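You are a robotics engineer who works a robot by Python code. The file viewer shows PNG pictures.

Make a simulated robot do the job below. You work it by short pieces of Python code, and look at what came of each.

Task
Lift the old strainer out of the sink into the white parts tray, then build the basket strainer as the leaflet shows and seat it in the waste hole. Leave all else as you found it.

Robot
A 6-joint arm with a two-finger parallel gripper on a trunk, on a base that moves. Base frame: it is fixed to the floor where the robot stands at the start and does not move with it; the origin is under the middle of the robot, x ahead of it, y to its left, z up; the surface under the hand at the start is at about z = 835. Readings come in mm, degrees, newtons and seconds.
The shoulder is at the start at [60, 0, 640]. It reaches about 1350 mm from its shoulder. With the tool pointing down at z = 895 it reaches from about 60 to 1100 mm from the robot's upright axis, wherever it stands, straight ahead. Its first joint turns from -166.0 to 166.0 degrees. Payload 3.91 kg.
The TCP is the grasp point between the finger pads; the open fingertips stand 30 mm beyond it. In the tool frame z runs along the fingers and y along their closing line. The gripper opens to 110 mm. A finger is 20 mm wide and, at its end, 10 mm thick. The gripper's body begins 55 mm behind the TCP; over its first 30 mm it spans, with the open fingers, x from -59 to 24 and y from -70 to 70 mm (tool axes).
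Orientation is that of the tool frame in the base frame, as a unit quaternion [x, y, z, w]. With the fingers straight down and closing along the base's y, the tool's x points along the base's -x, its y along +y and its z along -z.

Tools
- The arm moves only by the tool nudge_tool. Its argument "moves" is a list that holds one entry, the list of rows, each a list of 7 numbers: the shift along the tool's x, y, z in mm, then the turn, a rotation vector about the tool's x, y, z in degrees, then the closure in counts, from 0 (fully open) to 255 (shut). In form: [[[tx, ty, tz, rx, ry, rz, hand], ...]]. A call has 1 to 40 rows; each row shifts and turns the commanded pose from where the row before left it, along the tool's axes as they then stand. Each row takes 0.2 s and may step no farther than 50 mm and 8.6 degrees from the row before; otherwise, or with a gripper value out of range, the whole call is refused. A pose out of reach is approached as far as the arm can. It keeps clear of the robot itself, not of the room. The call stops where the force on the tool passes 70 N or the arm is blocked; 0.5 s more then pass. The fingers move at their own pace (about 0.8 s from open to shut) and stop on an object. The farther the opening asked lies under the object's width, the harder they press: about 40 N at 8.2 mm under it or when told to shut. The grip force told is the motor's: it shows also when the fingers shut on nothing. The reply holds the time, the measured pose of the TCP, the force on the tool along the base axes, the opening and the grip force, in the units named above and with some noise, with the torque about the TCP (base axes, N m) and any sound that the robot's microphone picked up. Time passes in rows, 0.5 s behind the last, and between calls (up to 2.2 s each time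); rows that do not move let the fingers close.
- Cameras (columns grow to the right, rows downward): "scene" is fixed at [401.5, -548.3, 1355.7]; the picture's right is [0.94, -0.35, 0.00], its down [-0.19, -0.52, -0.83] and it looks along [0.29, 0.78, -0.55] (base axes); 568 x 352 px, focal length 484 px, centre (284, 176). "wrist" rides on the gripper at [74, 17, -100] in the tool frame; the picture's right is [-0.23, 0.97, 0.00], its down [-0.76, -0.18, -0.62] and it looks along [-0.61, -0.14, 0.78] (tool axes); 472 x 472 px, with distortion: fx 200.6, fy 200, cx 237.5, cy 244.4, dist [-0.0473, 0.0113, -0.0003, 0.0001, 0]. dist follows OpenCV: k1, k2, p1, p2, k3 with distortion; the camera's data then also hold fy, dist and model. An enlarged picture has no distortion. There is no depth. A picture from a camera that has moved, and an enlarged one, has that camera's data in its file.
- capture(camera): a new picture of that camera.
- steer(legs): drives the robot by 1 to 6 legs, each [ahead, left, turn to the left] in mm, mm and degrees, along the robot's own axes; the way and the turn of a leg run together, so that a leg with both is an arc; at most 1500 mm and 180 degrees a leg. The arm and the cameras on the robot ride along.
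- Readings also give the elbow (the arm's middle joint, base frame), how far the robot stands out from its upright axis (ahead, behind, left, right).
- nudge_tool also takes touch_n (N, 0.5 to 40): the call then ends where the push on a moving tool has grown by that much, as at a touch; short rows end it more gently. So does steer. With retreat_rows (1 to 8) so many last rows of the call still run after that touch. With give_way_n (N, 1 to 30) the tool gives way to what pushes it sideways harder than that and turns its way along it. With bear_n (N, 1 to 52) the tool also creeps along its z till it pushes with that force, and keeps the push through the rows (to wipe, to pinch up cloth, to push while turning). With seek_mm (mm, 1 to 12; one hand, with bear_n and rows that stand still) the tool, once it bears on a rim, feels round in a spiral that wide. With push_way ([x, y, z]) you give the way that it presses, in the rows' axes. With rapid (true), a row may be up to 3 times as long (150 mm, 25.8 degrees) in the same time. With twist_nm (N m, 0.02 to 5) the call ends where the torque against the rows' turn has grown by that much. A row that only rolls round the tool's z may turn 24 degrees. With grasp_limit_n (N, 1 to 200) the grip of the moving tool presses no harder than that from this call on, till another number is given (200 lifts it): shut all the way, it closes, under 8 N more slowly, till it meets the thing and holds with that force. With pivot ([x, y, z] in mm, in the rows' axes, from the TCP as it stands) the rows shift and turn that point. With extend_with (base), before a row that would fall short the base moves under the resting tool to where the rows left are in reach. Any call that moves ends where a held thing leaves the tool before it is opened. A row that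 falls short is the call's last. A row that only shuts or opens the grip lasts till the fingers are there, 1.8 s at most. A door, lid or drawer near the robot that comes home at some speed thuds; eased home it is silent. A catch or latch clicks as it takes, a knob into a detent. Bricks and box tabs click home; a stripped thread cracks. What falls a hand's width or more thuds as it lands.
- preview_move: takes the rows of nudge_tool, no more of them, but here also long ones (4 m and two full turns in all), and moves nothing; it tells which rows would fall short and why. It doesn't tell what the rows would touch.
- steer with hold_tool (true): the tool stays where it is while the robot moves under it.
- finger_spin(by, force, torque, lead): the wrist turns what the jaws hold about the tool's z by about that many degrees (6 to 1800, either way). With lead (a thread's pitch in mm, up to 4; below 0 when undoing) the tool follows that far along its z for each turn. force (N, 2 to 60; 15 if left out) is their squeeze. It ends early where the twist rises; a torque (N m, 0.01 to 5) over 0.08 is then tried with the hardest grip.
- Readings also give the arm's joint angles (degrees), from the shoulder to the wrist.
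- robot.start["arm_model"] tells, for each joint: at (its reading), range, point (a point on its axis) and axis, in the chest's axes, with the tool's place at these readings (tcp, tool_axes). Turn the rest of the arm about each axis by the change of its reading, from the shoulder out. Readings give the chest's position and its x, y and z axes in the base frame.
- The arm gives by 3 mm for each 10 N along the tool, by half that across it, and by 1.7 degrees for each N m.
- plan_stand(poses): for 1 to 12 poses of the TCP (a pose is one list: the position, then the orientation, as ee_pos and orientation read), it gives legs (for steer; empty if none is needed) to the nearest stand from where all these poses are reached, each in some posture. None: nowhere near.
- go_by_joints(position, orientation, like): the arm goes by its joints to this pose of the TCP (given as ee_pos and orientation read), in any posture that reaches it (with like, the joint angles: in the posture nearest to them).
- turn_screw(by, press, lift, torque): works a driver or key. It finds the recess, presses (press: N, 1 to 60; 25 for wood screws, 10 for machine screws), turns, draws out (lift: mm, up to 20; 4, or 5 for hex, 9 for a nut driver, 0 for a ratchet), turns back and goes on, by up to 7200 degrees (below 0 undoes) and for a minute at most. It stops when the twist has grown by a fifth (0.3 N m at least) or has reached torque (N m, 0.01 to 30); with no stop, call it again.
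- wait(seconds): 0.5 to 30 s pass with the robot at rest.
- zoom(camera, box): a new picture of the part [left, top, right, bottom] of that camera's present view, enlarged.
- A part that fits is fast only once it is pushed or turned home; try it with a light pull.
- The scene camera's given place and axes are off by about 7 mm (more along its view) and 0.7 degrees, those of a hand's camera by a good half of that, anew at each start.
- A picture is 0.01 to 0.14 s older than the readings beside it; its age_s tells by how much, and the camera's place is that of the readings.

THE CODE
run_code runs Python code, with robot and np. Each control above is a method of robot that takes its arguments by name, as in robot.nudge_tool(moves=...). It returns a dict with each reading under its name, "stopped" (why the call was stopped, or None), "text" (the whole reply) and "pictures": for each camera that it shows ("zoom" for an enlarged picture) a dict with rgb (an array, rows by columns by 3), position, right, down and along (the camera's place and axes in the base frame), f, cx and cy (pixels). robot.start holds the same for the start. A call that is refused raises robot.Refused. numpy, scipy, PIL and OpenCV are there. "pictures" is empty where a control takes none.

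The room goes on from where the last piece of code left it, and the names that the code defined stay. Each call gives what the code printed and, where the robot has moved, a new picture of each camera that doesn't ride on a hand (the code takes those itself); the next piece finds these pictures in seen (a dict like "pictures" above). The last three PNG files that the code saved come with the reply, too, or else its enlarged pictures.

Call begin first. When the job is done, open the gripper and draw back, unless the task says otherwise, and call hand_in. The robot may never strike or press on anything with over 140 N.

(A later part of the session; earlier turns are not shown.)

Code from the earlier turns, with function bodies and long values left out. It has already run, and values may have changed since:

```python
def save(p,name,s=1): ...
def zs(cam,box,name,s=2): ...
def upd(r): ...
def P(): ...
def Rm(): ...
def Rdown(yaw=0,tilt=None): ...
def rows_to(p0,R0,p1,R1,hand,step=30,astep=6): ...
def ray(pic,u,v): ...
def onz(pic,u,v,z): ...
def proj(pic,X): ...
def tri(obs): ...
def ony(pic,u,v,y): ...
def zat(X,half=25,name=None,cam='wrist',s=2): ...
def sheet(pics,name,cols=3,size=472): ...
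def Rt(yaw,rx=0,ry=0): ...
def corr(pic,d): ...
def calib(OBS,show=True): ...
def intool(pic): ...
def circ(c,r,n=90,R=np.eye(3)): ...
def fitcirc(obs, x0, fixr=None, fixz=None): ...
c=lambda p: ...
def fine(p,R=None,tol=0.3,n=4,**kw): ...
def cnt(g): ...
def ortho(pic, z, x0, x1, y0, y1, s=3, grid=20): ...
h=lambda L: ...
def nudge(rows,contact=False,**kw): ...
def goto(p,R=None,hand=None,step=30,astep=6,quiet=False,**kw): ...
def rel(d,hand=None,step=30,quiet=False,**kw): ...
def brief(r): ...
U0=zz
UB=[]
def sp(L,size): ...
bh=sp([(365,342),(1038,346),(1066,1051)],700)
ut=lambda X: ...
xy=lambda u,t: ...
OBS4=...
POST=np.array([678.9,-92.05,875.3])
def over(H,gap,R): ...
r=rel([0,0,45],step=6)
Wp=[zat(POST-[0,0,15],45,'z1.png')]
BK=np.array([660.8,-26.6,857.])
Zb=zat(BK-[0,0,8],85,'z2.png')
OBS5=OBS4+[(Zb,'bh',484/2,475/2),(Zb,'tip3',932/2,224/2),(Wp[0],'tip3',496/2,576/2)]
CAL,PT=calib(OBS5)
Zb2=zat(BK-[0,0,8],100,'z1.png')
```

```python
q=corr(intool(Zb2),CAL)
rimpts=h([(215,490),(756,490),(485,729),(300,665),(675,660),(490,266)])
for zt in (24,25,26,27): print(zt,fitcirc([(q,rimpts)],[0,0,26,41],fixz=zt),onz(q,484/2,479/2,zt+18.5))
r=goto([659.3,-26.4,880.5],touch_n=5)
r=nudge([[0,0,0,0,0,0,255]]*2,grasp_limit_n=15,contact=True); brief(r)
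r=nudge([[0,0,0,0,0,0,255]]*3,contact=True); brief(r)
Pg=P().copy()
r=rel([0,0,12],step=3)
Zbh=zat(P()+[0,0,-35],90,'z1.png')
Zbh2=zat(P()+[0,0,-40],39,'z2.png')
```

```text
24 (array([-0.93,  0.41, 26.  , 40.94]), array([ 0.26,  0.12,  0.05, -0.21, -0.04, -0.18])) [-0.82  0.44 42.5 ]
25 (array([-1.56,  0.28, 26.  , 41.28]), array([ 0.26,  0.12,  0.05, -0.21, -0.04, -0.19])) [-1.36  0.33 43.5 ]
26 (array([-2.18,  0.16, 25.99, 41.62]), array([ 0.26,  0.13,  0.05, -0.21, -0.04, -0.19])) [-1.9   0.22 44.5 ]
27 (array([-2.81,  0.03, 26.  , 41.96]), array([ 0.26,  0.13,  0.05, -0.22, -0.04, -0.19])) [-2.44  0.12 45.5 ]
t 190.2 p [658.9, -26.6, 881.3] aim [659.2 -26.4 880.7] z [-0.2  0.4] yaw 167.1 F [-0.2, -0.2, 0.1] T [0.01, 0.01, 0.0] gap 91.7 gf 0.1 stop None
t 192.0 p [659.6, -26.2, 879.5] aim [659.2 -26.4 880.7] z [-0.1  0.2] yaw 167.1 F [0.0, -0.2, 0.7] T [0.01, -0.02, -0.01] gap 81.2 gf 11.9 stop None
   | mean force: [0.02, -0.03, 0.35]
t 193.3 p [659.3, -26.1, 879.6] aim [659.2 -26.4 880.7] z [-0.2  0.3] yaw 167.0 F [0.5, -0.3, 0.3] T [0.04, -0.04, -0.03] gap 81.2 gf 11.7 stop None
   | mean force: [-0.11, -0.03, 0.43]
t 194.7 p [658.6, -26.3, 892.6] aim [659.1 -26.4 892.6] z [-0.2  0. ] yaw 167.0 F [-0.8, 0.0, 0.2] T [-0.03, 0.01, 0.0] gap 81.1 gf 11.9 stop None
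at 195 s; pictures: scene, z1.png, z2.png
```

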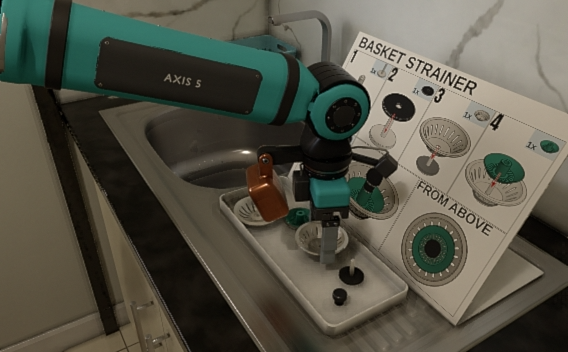

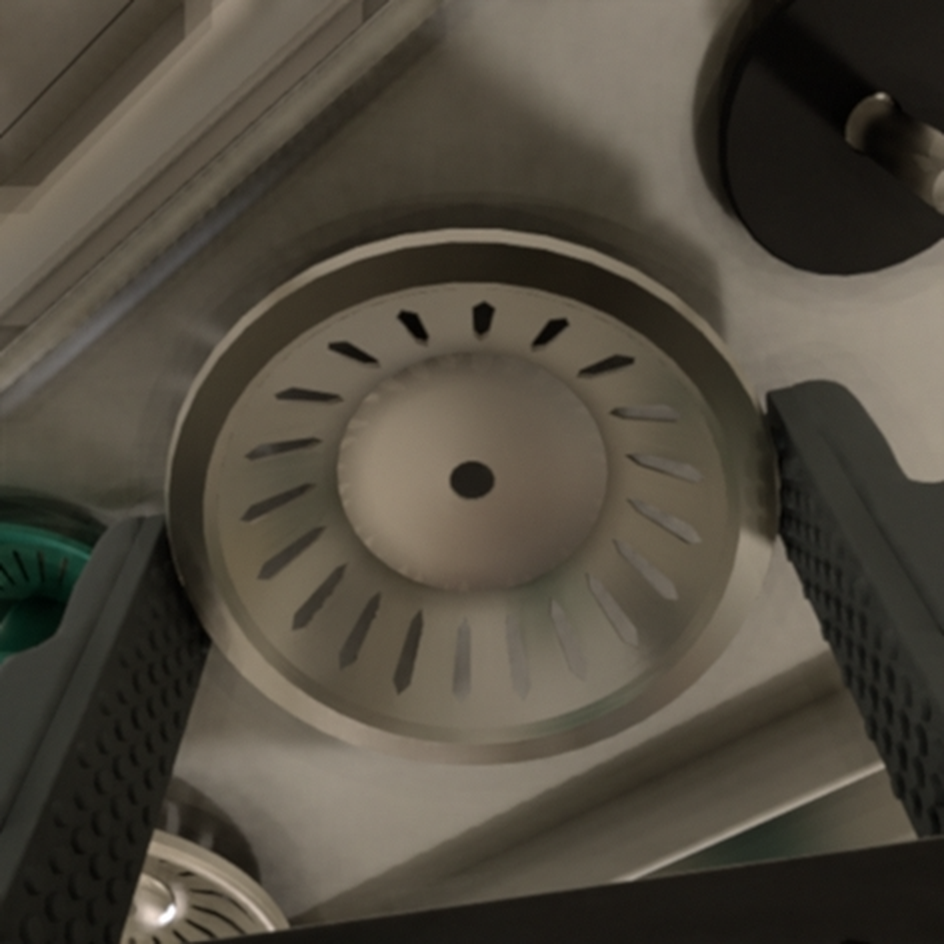

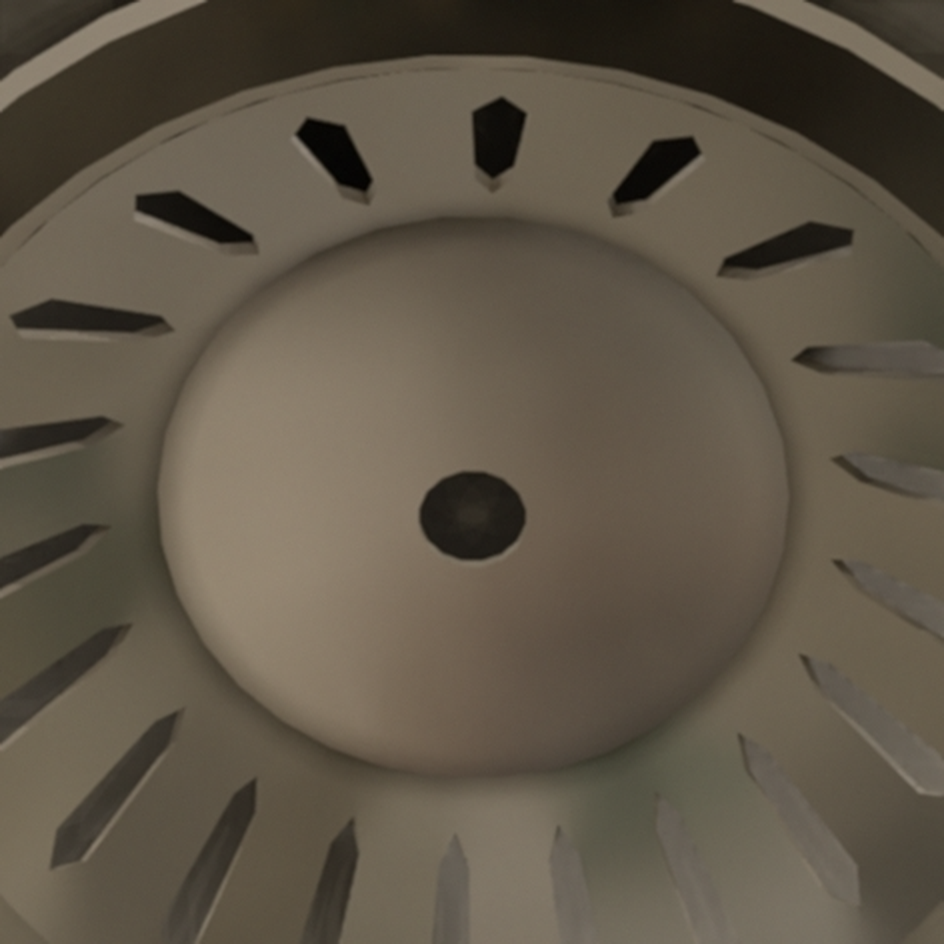

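```python
q=corr(intool(Zbh2),CAL); q1=corr(intool(Zbh),CAL)
for zt in (40.5,41.5,42.5): print(zt,onz(q,472.5/2,516/2,zt),fitcirc([(q1,h([(168,500),(778,480),(475,764),(260,690),(690,680),(475,242)]))],[0,0,26,41],fixz=zt-19.5))
rel([0,0,50],step=8)
W2=[]
for yaw in (100,-80,-170):
    R=Rdown(yaw)
    if yaw==-80:
        goto([*xy(40,-150),945],Rdown(100),quiet=True,step=20)
        goto([*xy(40,-150),945],Rdown(10),astep=6,quiet=True)
        goto([*xy(40,-170),945],Rdown(-80),astep=6,quiet=True)
    goto(POST-R[:,0]*55+[0,0,60],R,step=15); upd(robot.wait(seconds=0.5))
    W2.append(zat(POST-[0,0,12],45))
sheet(W2,'z1.png',2,700)
```

```text
40.5 [-0.66  0.01 40.5 ] (array([-0.45, -0.13, 25.98, 40.73]), array([-0.02,  0.27,  0.27, -0.06, -0.4 , -0.07]))
41.5 [-1.21 -0.1  41.5 ] (array([-1.09, -0.26, 26.  , 41.07]), array([-0.02,  0.28,  0.27, -0.06, -0.41, -0.07]))
42.5 [-1.76 -0.21 42.5 ] (array([-1.72, -0.4 , 22.98, 41.42]), array([-0.02,  0.28,  0.27, -0.06, -0.41, -0.07]))
t 196.6 p [657.9, -27.4, 942.0] aim [658.9 -26.6 942.5] z [-0.3  0. ] yaw 167.0 F [0.7, -1.0, -0.2] T [-0.02, -0.01, 0.03] gap 81.1 gf 11.7 stop None
t 199.5 p [669.7, -38.6, 934.9] aim [669.4 -38.  935.2] z [ 0.2 -0.3] yaw 100.1 F [0.1, 0.0, -0.2] T [0.0, 0.03, 0.01] gap 81.1 gf 11.9 stop None
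t 210.1 p [686.7, -146.3, 935.3] aim [ 688.1 -146.2  935.3] z [ 0.1 -0.1] yaw -80.3 F [0.4, -0.2, -0.8] T [0.0, 0.0, -0.01] gap 81.1 gf 11.6 stop None
t 214.3 p [625.1, -101.7, 935.6] aim [ 624.8 -101.6  935.4] z [0. 0.] yaw -170.0 F [0.4, 0.1, -0.4] T [0.01, 0.02, -0.02] gap 81.1 gf 12.1 stop None
at 215 s; pictures: scene, z1.png
```

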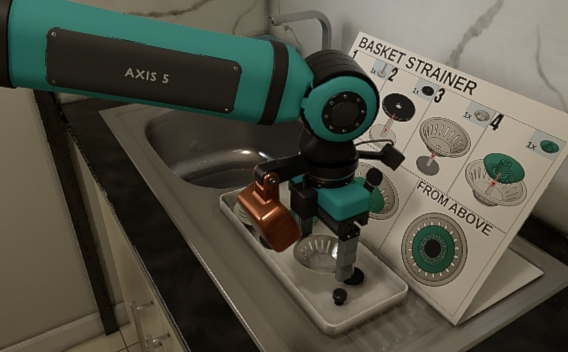

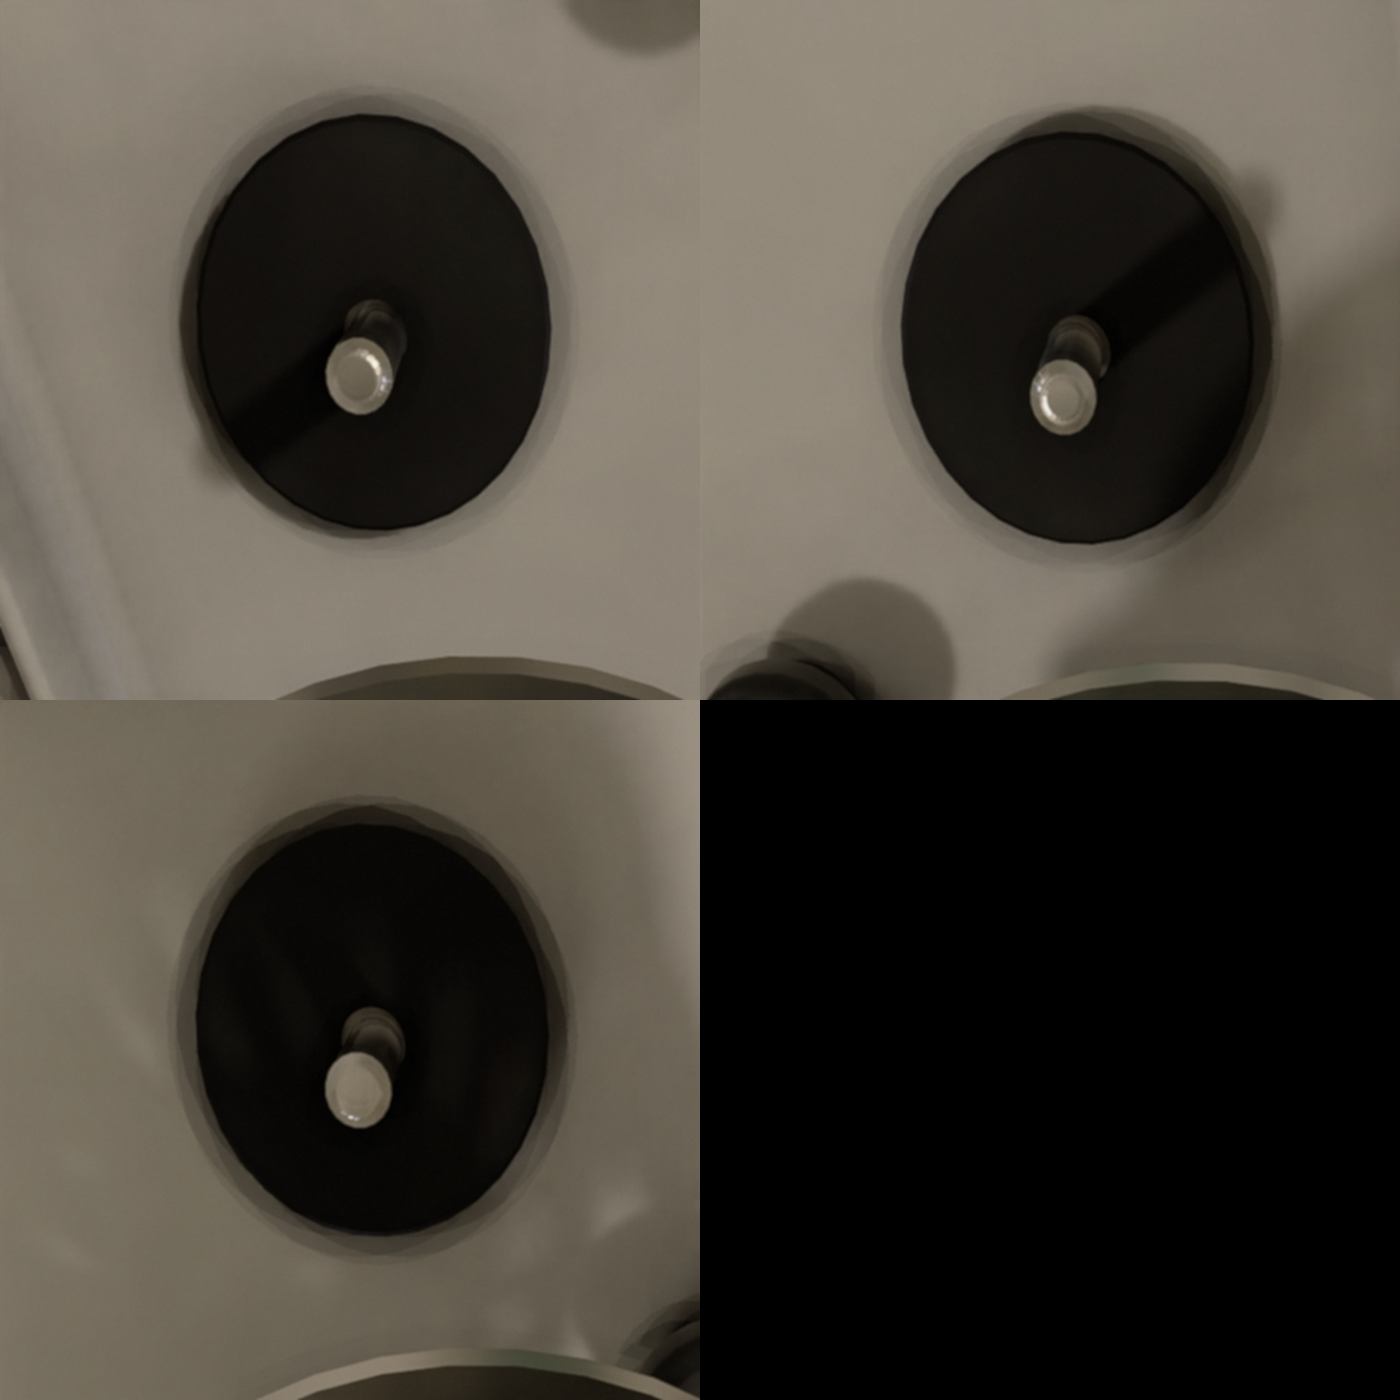

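```python
tp=sp([(358,377),(1063,399),(358,1091)],700)
E=[onz(c(w),*p,875.3) for w,p in zip(W2,tp)]; print(E)
POST=np.mean(E,0); print(POST)
H=np.array([-1.2,-0.1,42.1]); R=Rdown(-170)
goto(over(H,14,R),R,step=10)
goto(over(H,2.5,R),R,step=3,touch_n=5)
r=nudge([[0,0,0,0,0,0,255]]*3); brief(r)
print('tip in tool',Rm().T@(POST-P()))
z=zat(POST,39,'z1.png'); print(proj(c(z),[POST])*2)
zo=zat(POST,36,'z2.png',cam='scene')
```

```text
[array([678.93, -92.48, 875.3 ]), array([679.01, -93.22, 875.3 ]), array([678.63, -91.69, 875.3 ])]
[678.86 -92.46 875.3 ]
t 216.7 p [680.6, -92.2, 930.6] aim [680.2 -92.3 931.2] z [ 0.  -0.1] yaw -170.0 F [0.2, 0.7, -0.2] T [0.01, 0.05, 0.0] gap 81.1 gf 11.9 stop None
t 218.3 p [680.1, -92.8, 918.9] aim [680.1 -92.4 919.7] z [-0.1 -0.1] yaw -170.0 F [-0.4, 0.1, -0.5] T [0.01, 0.03, -0.02] gap 81.1 gf 12.4 stop None
t 219.6 p [679.3, -92.3, 920.4] aim [679.9 -92.4 919.8] z [-0.1 -0.1] yaw -169.9 F [0.2, 0.7, 0.2] T [0.01, 0.0, -0.02] gap 81.1 gf 12.3 stop None
   | mean force: [0.08, 0.02, -0.15]
tip in tool [-0.37  0.   45.1 ]
[[491.11 505.28]]
at 220 s; pictures: scene, z1.png, z2.png
```

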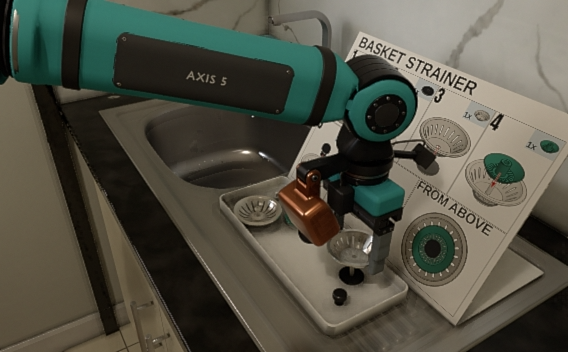

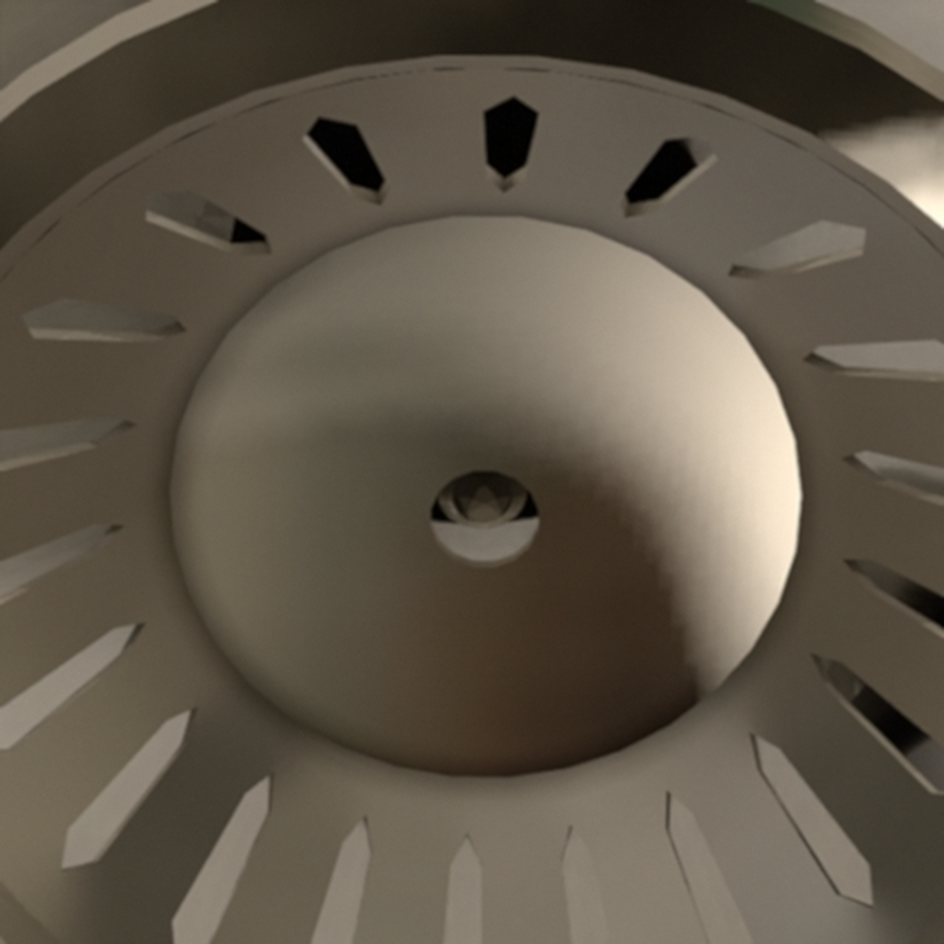

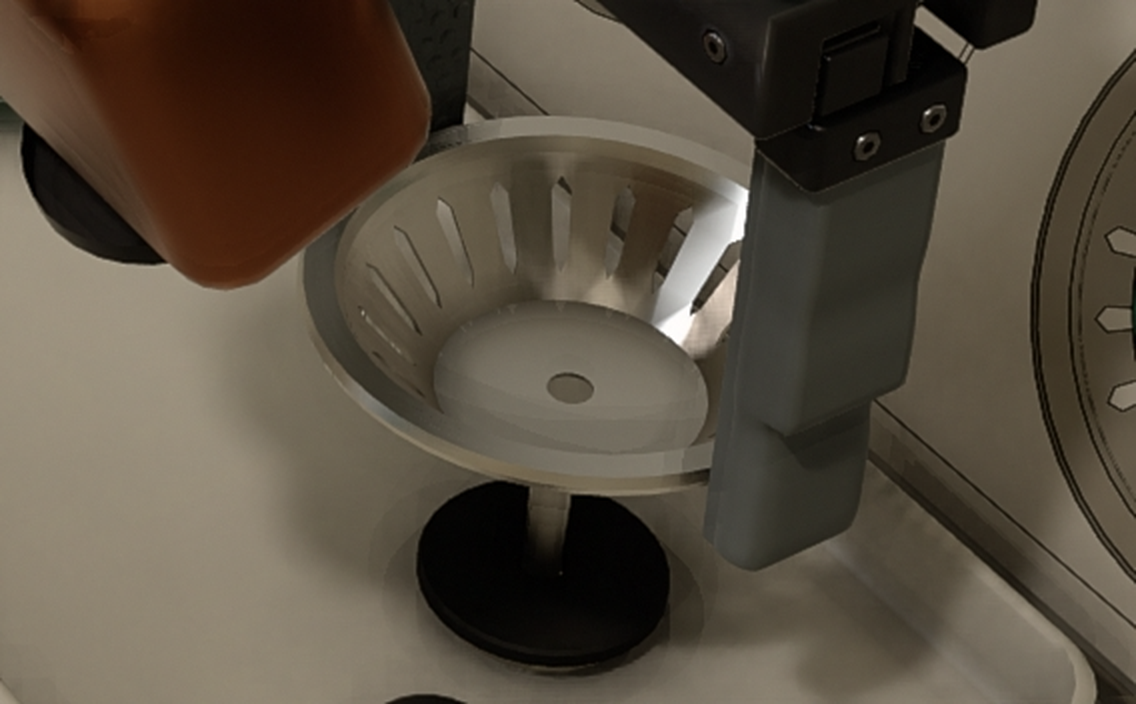

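```python
r=goto([679.5,-92.4,912],step=1,touch_n=4)
z=zat(POST,39,'z1.png'); print(proj(c(z),[POST])*2)
zo=zat(POST,36,'z2.png',cam='scene')
```

```text
t 221.8 p [680.2, -92.3, 912.1] aim [679.6 -92.4 912. ] z [-0.1 -0.1] yaw -169.9 F [-0.9, 0.5, 0.0] T [-0.03, 0.03, -0.01] gap 81.1 gf 11.7 stop None
[[501.55 502.04]]
at 222 s; pictures: scene, z1.png, z2.png
```

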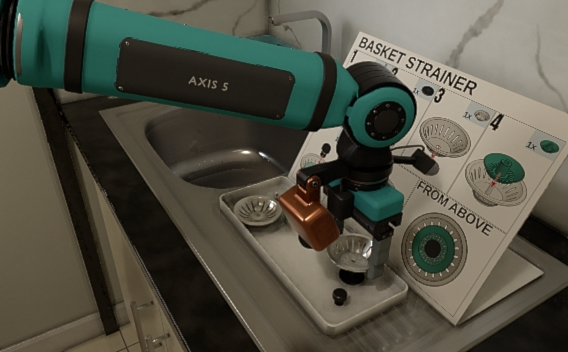

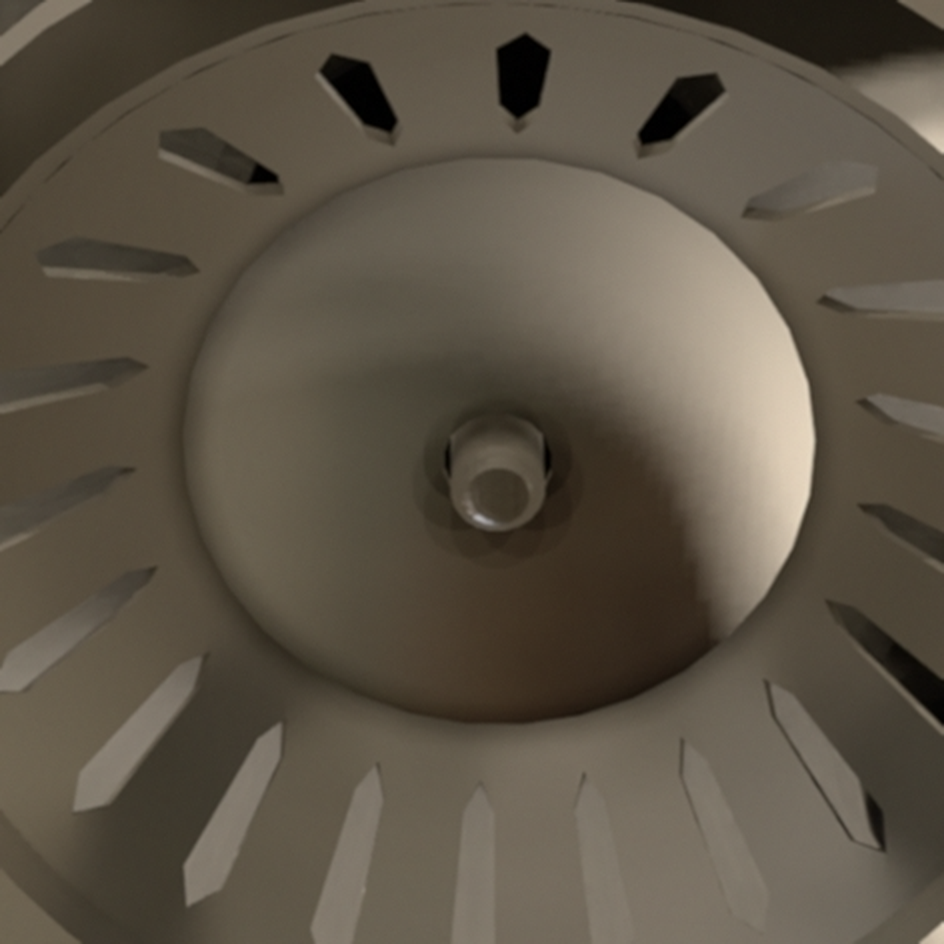

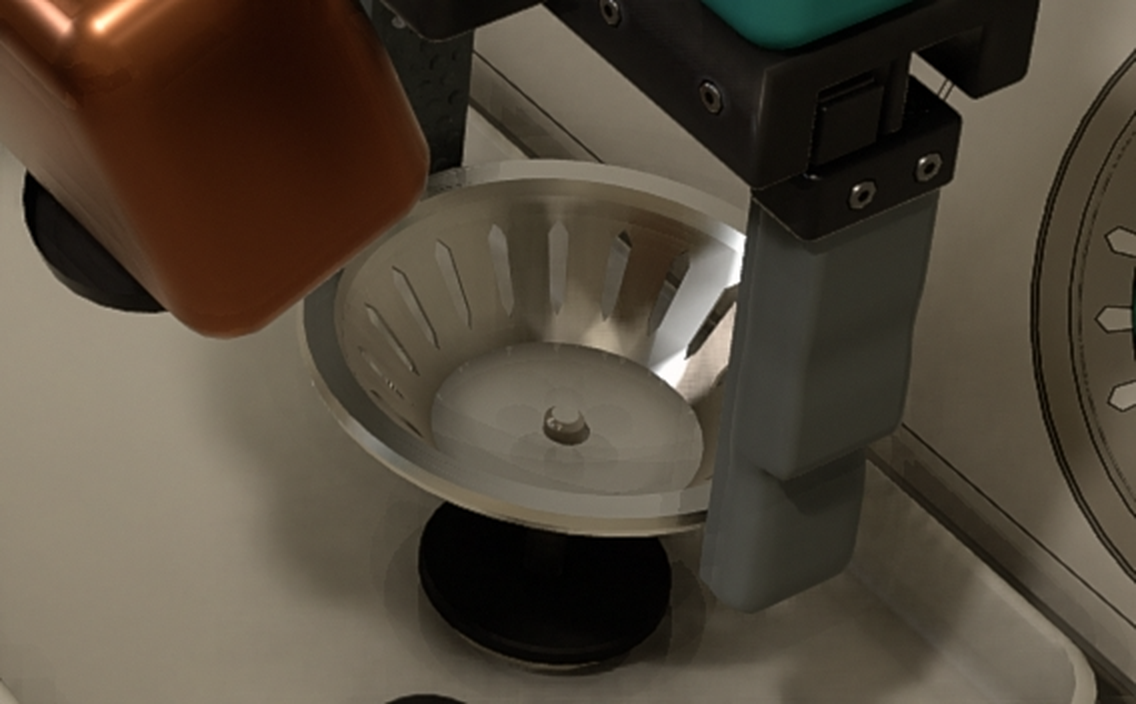

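```python
r=goto([679.5,-92.4,893],step=2,touch_n=5)
if not r['stopped']:
    r=goto([679.5,-92.4,885.8],step=1,touch_n=4)
    r=nudge([[0,0,0,0,0,0,255]]*3,contact=True); brief(r)
z=zat(POST-[0,0,20],100,'z1.png')
zo=zat(POST-[0,0,15],36,'z2.png',cam='scene')
```

```text
t 224.5 p [681.6, -92.0, 893.1] aim [679.9 -92.3 893. ] z [ 0.  -0.2] yaw -169.9 F [0.2, -0.5, -0.6] T [-0.02, 0.04, -0.01] gap 81.1 gf 12.1 stop None
t 227.0 p [679.4, -93.4, 884.5] aim [679.4 -92.9 884.5] z [-0.3 -0.1] yaw -169.9 F [-0.4, 0.3, 0.9] T [0.06, 0.03, 0.03] gap 81.1 gf 11.8 stop stopped in row 8: the force on the tool changed by as much as was asked; the commanded pose now lies on the row's line, as far along as the tool got
   | stopped in row 8: the force on the tool changed by as much as was asked; the commanded pose now lies on the row's line, as far along as the tool got
t 228.5 p [679.1, -93.3, 884.5] aim [679.4 -92.9 884.5] z [ 0.  -0.1] yaw -169.8 F [0.6, -1.0, 0.4] T [0.01, -0.03, 0.0] gap 81.1 gf 11.8 stop None
   | mean force: [0.04, -0.21, 0.61]
at 229 s; pictures: scene, z1.png, z2.png
```

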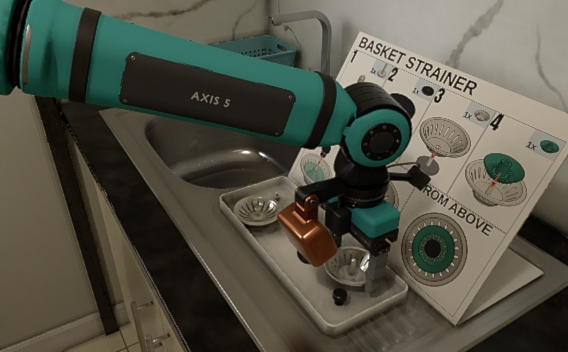

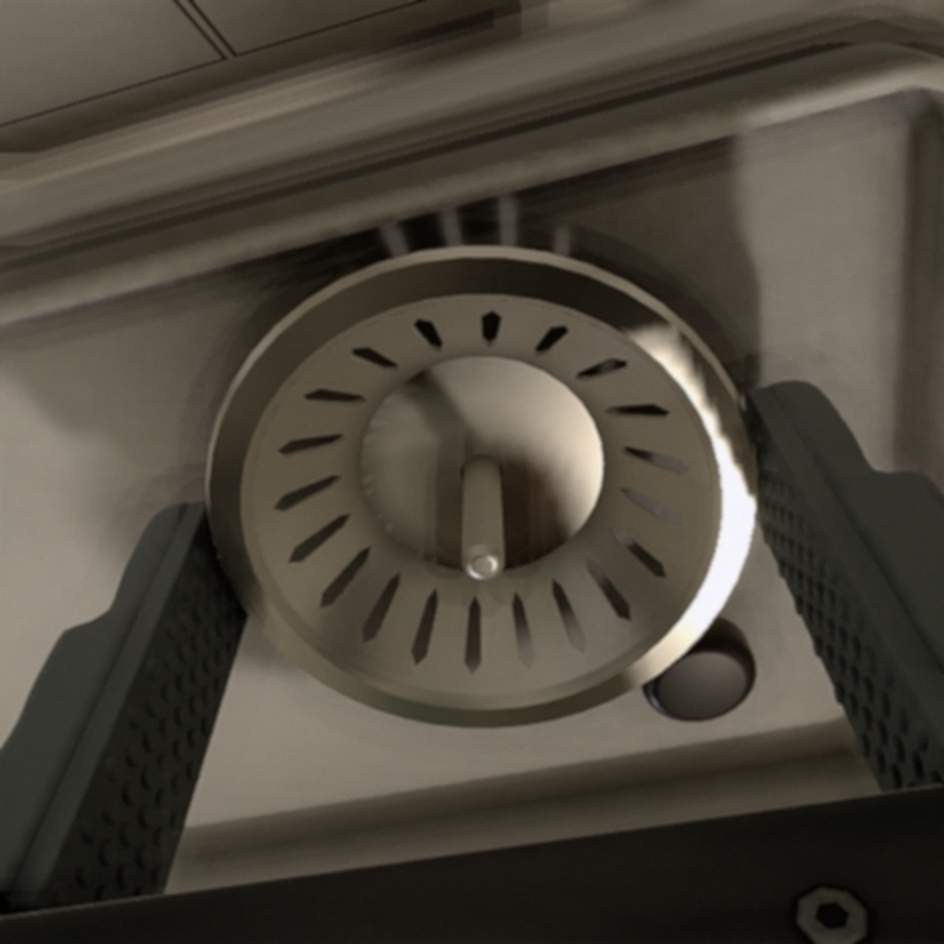

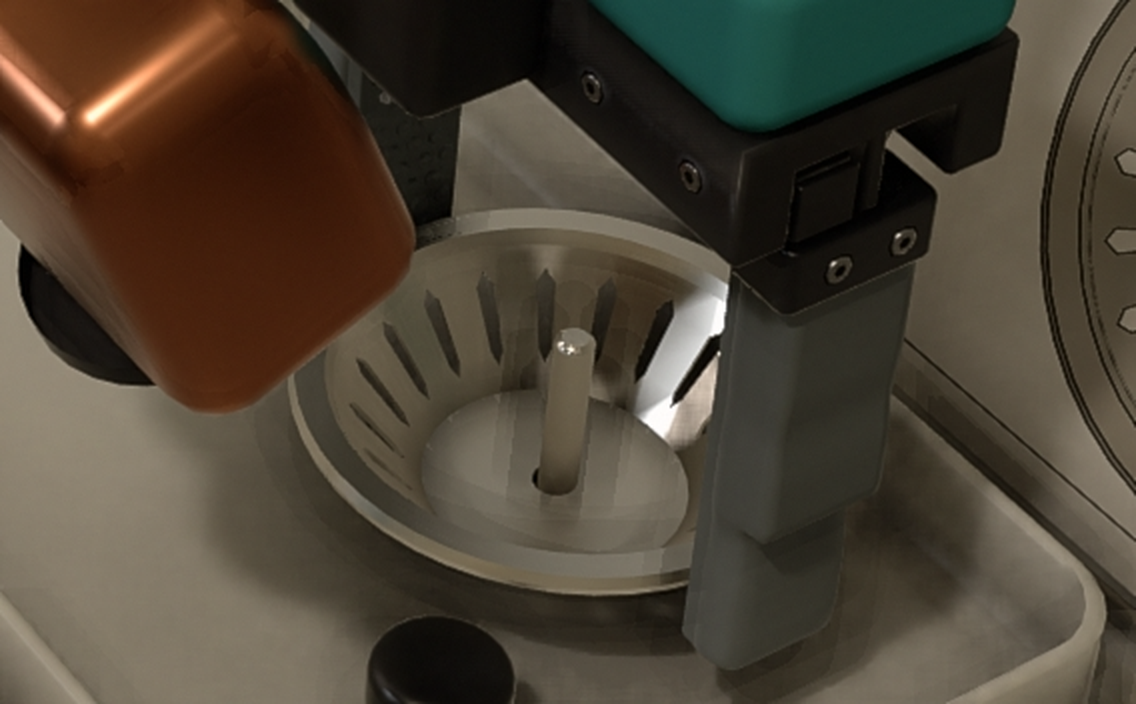

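```python
q=corr(intool(z),CAL)
print(fitcirc([(q,h([(208,485),(757,480),(485,727),(485,258),(300,672),(665,668)]))],[0,0,26,41],fixr=41.07))
print(fitcirc([(corr(intool(Zbh),CAL),h([(168,500),(778,480),(475,764),(260,690),(690,680),(475,242)]))],[0,0,26,41],fixr=41.07))
r=nudge([[0,0,0,0,0,0,cnt(90)]]*3,contact=True); brief(r)
r=rel([0,0,40],step=6)
upd(robot.wait(seconds=0.5))
Wq=[zat(POST-[0,0,15],70,'z1.png')]
zo=zat(POST-[0,0,15],36,'z2.png',cam='scene')
```

```text
(array([-0.93, -0.21, 20.89, 41.  ]), array([-0.11,  0.02, -0.27, -0.01,  0.27,  0.1 ]))
(array([-1.07, -0.26, 21.98, 41.  ]), array([-0.02,  0.27,  0.27, -0.06, -0.41, -0.07]))
t 229.5 p [679.1, -93.2, 884.3] aim [679.4 -92.9 884.5] z [-0.1 -0.1] yaw -169.8 F [-0.1, 0.3, -0.2] T [0.03, 0.02, -0.01] gap 90.2 gf 0.1 stop None
   | mean force: [0.13, -0.08, 0.53]
t 231.3 p [680.7, -92.3, 926.6] aim [679.9 -92.7 925.2] z [ 0.  -0.1] yaw -169.8 F [-0.7, -0.5, -0.9] T [-0.01, 0.06, 0.02] gap 90.2 gf 0.1 stop None
at 232 s; pictures: scene, z1.png, z2.png
```

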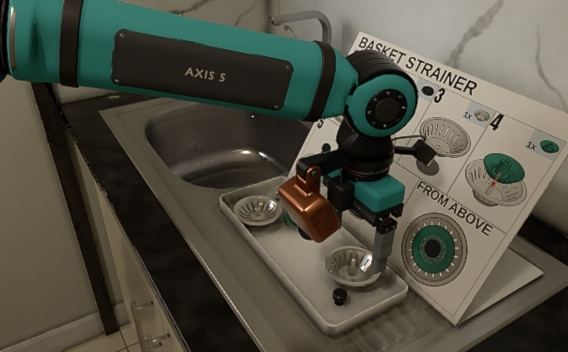

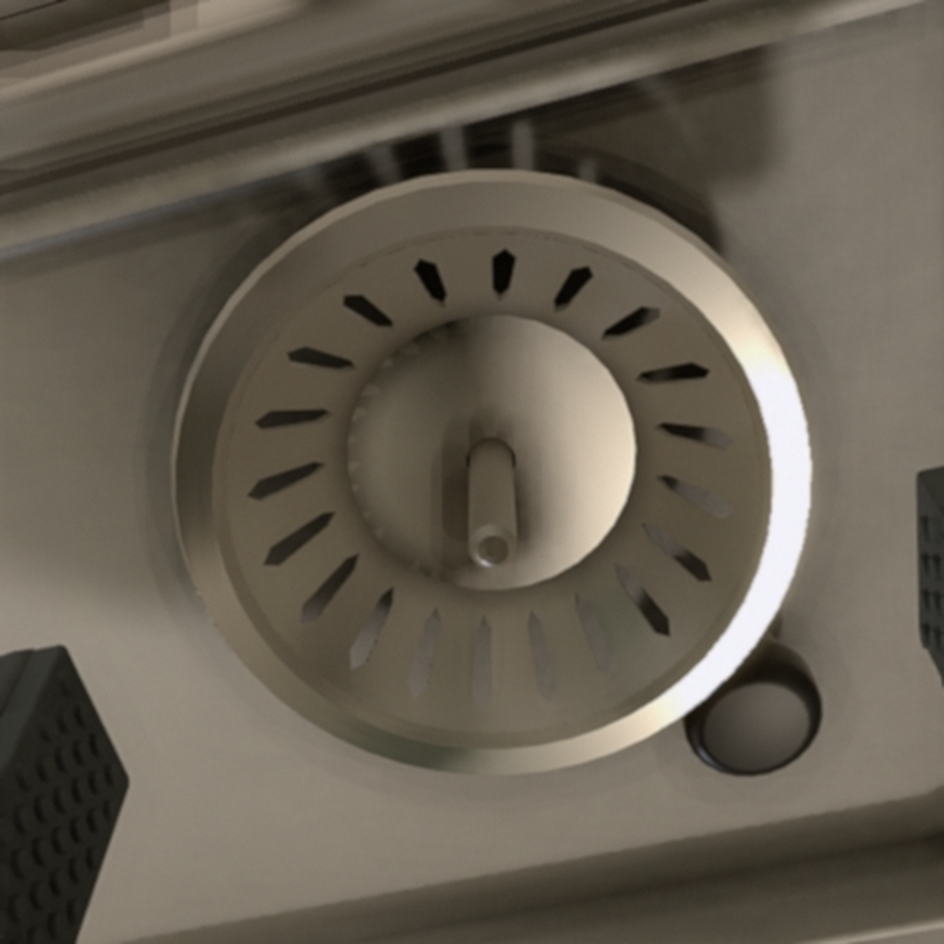

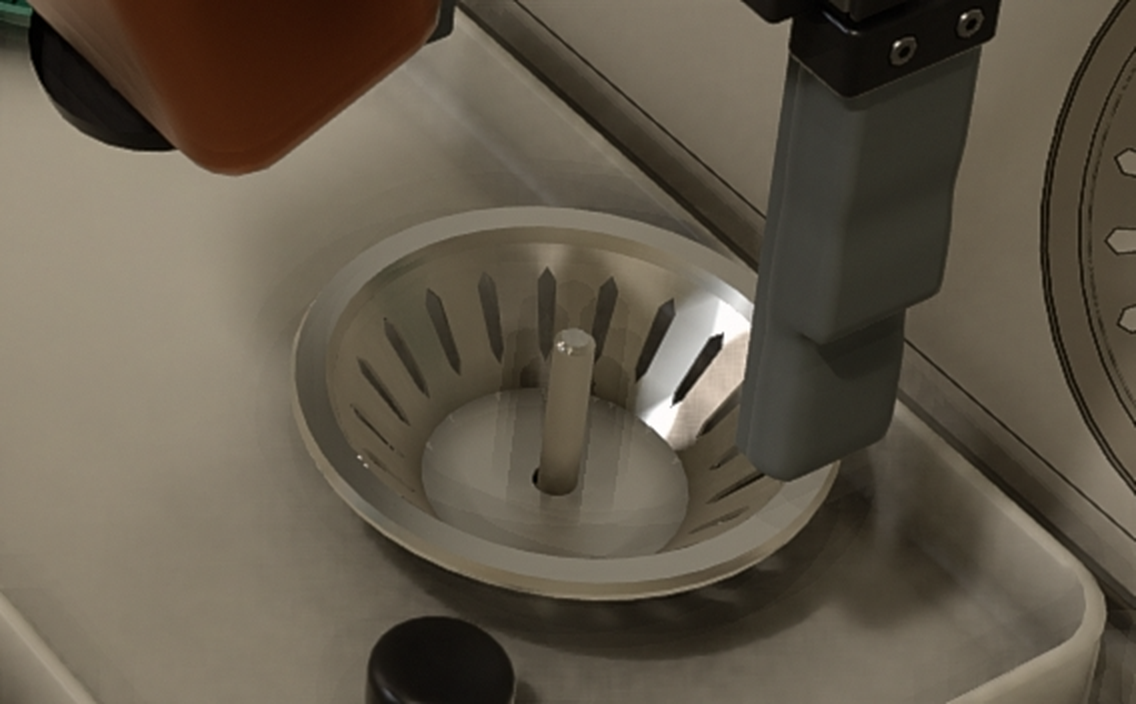

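```python
G=np.array([657.2,58.1,860.3])
goto([660,-20,935],Rdown(-160),step=20,hand=cnt(21))
goto([*G[:2],925],Rdown(-160),step=15)
goto([*G[:2],900],Rdown(-160),step=6,touch_n=6)
upd(robot.wait(seconds=0.5))
Zg=zat(G-[0,0,8],60,'z1.png'); print(proj(c(Zg),[G])*2)
zo=zat(G-[0,0,8],30,'z2.png',cam='scene')
```

```text
t 233.2 p [659.2, -19.0, 935.0] aim [659.8 -19.8 935. ] z [ 0.1 -0.1] yaw -160.4 F [0.2, 0.2, -0.4] T [-0.01, -0.01, -0.03] gap 71.9 gf 0.1 stop None
t 235.4 p [656.8, 58.3, 927.3] aim [657.1  58.1 925.5] z [ 0.  -0.1] yaw -160.2 F [-0.1, 0.0, -0.3] T [0.0, -0.02, 0.01] gap 36.0 gf 0.1 stop None
t 237.2 p [656.6, 59.7, 901.2] aim [657.1  58.4 900.2] z [-0.   0.1] yaw -160.1 F [0.4, -0.2, 0.1] T [-0.01, -0.02, -0.01] gap 21.0 gf 0.0 stop None
[[491.69 528.81]]
at 238 s; pictures: scene, z1.png, z2.png
```

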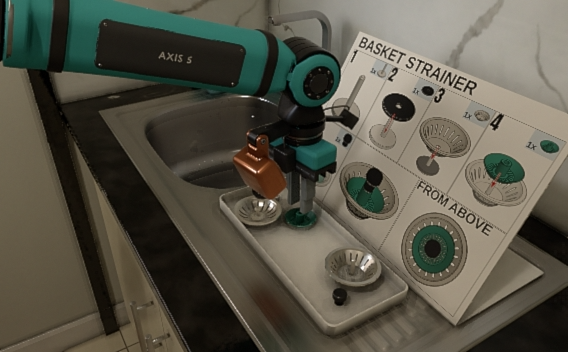

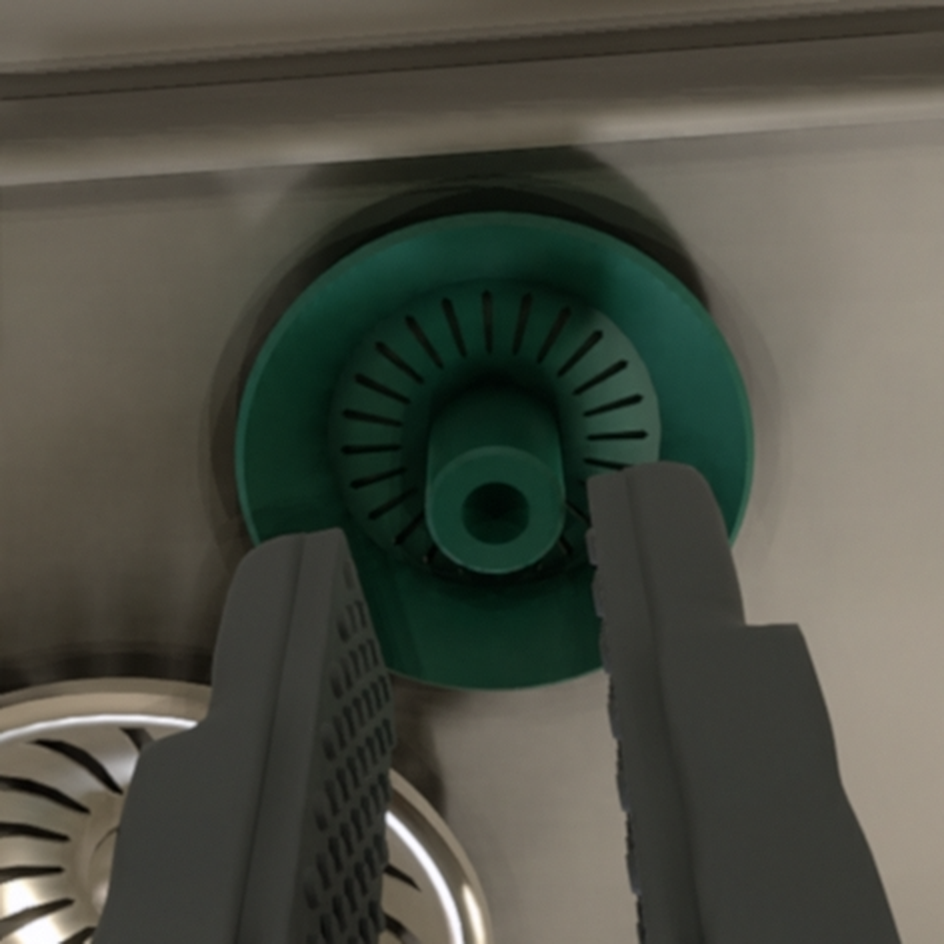

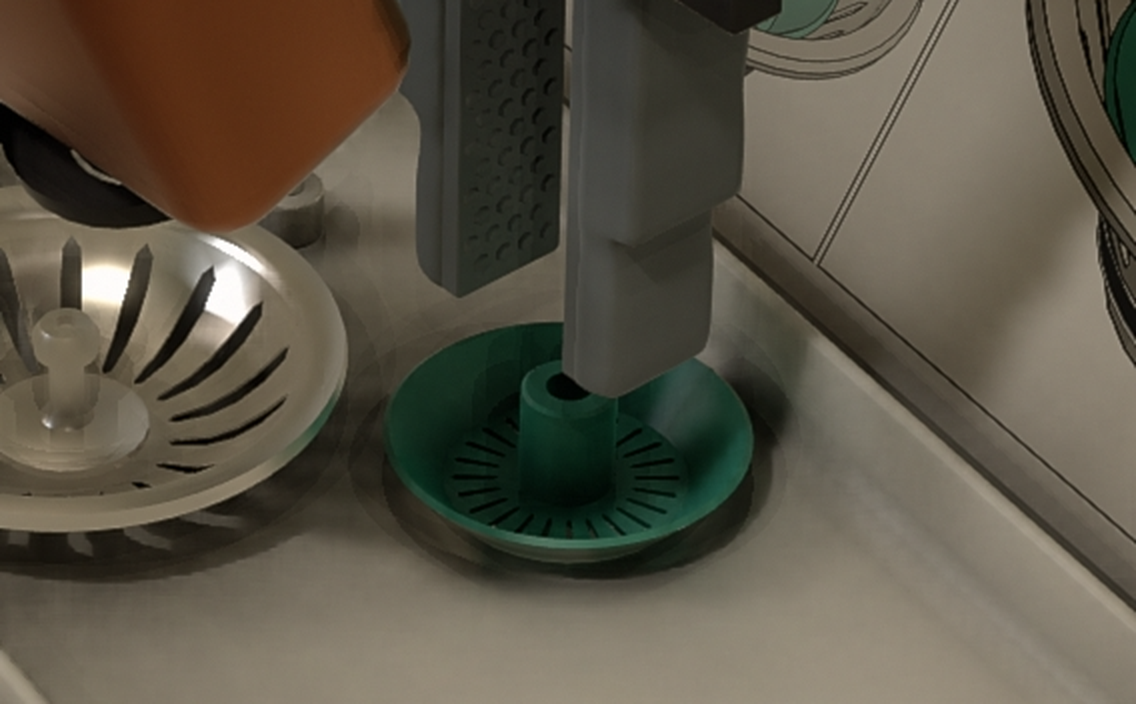

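```python
G2,e=tri([(c(Zg),496/2,514/2),(c(U0),308/2,713/2)]);print(G2,e)
print(fitcirc([(c(Zg),h([(236,460),(753,450),(497,213),(490,690)])),(c(U0),h([(184,680),(443,690),(320,787)]))],[657,58,851,26]))
print(fitcirc([(c(Zg),h([(329,435),(661,425),(495,278)])),(c(U0),h([(232,665),(397,668),(318,594)]))],[657,58,841,17]))
g=onz(c(Zg),496/2,514/2,G2[2]);print(g)
goto([g[0],g[1],G2[2]+30-10.5],Rdown(-160),step=2.5,touch_n=5)
Zg2=zat(G-[0,0,8],60,'z1.png'); print(onz(corr(intool(Zg2),CAL),*proj(c(Zg2),[g])[0],P()[2]-g[2]), proj(c(Zg2),[g])*2)
```

```text
[657.91  57.62 858.53] [0.13, 0.13]
(array([657.69,  57.83, 850.  ,  26.8 ]), array([-0.11, -0.09,  0.11,  0.1 , -0.02,  0.01, -0.  ]))
(array([657.71,  57.38, 841.96,  17.76]), array([ 0.38, -0.15,  0.13,  0.08, -0.47,  0.03]))
[657.93  57.74 858.53]
t 240.1 p [658.6, 57.6, 879.0] aim [658.1  57.7 878.2] z [-0.   0.1] yaw -160.1 F [-0.4, 0.4, 0.0] T [-0.04, -0.03, 0.03] gap 21.0 gf 0.1 stop None
[-1.54  0.77 20.47] [[492.42 525.09]]
at 240 s; pictures: scene, z1.png
```

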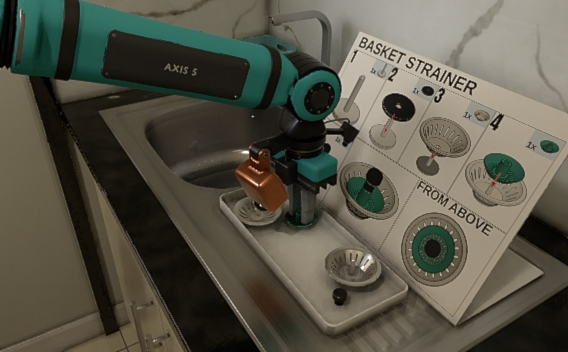

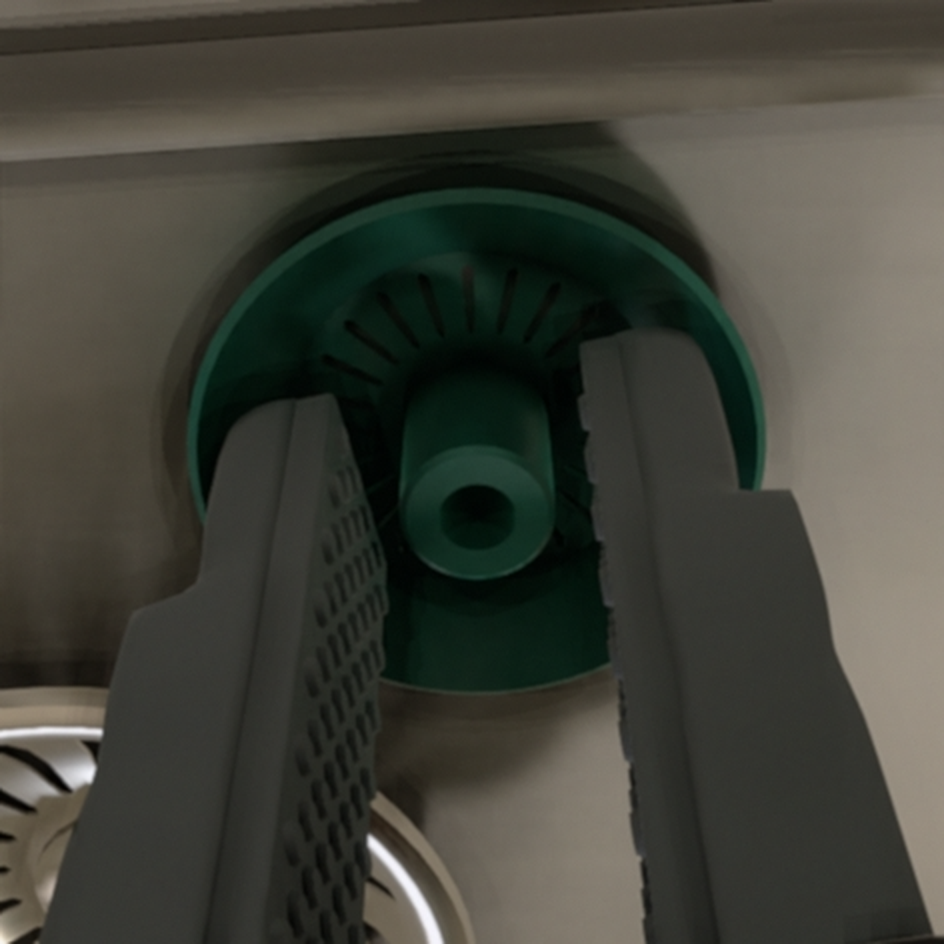

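```python
q=corr(intool(Zg2),CAL); print(onz(q,478/2,517/2,20.5))
r=nudge([[0,0,0,0,0,0,255]]*2,grasp_limit_n=15,contact=True); brief(r)
r=nudge([[0,0,0,0,0,0,255]]*3,contact=True); brief(r)
Pg=P().copy()
Zg3=zat(G-[0,0,8],55,'z3.png')
r=rel([0,0,15],step=3)
Zgh=zat(P()+[0,0,-30],55,'z1.png')
zo=zat(P()+[0,0,-35],30,'z2.png',cam='scene')
```

```text
[-0.42 -0.31 20.5 ]
t 241.3 p [658.7, 58.3, 878.3] aim [658.1  57.7 878.2] z [-0.1 -0.1] yaw -160.2 F [-0.9, 0.5, 0.8] T [-0.04, 0.04, 0.0] gap 12.4 gf 12.5 stop None
   | mean force: [0.07, -0.06, 0.22]
t 242.0 p [658.8, 58.3, 878.3] aim [658.1  57.7 878.2] z [-0.1 -0. ] yaw -160.2 F [-0.5, 0.2, 0.5] T [0.02, -0.01, -0.01] gap 12.4 gf 12.9 stop None
   | mean force: [-0.35, -0.23, 0.58]
t 243.5 p [657.3, 56.2, 893.1] aim [657.9  57.4 893.2] z [-0.1 -0. ] yaw -160.2 F [1.0, -0.9, 0.1] T [0.0, -0.01, 0.0] gap 12.4 gf 13.0 stop None
at 243 s; pictures: scene, z3.png, z1.png, z2.png
```

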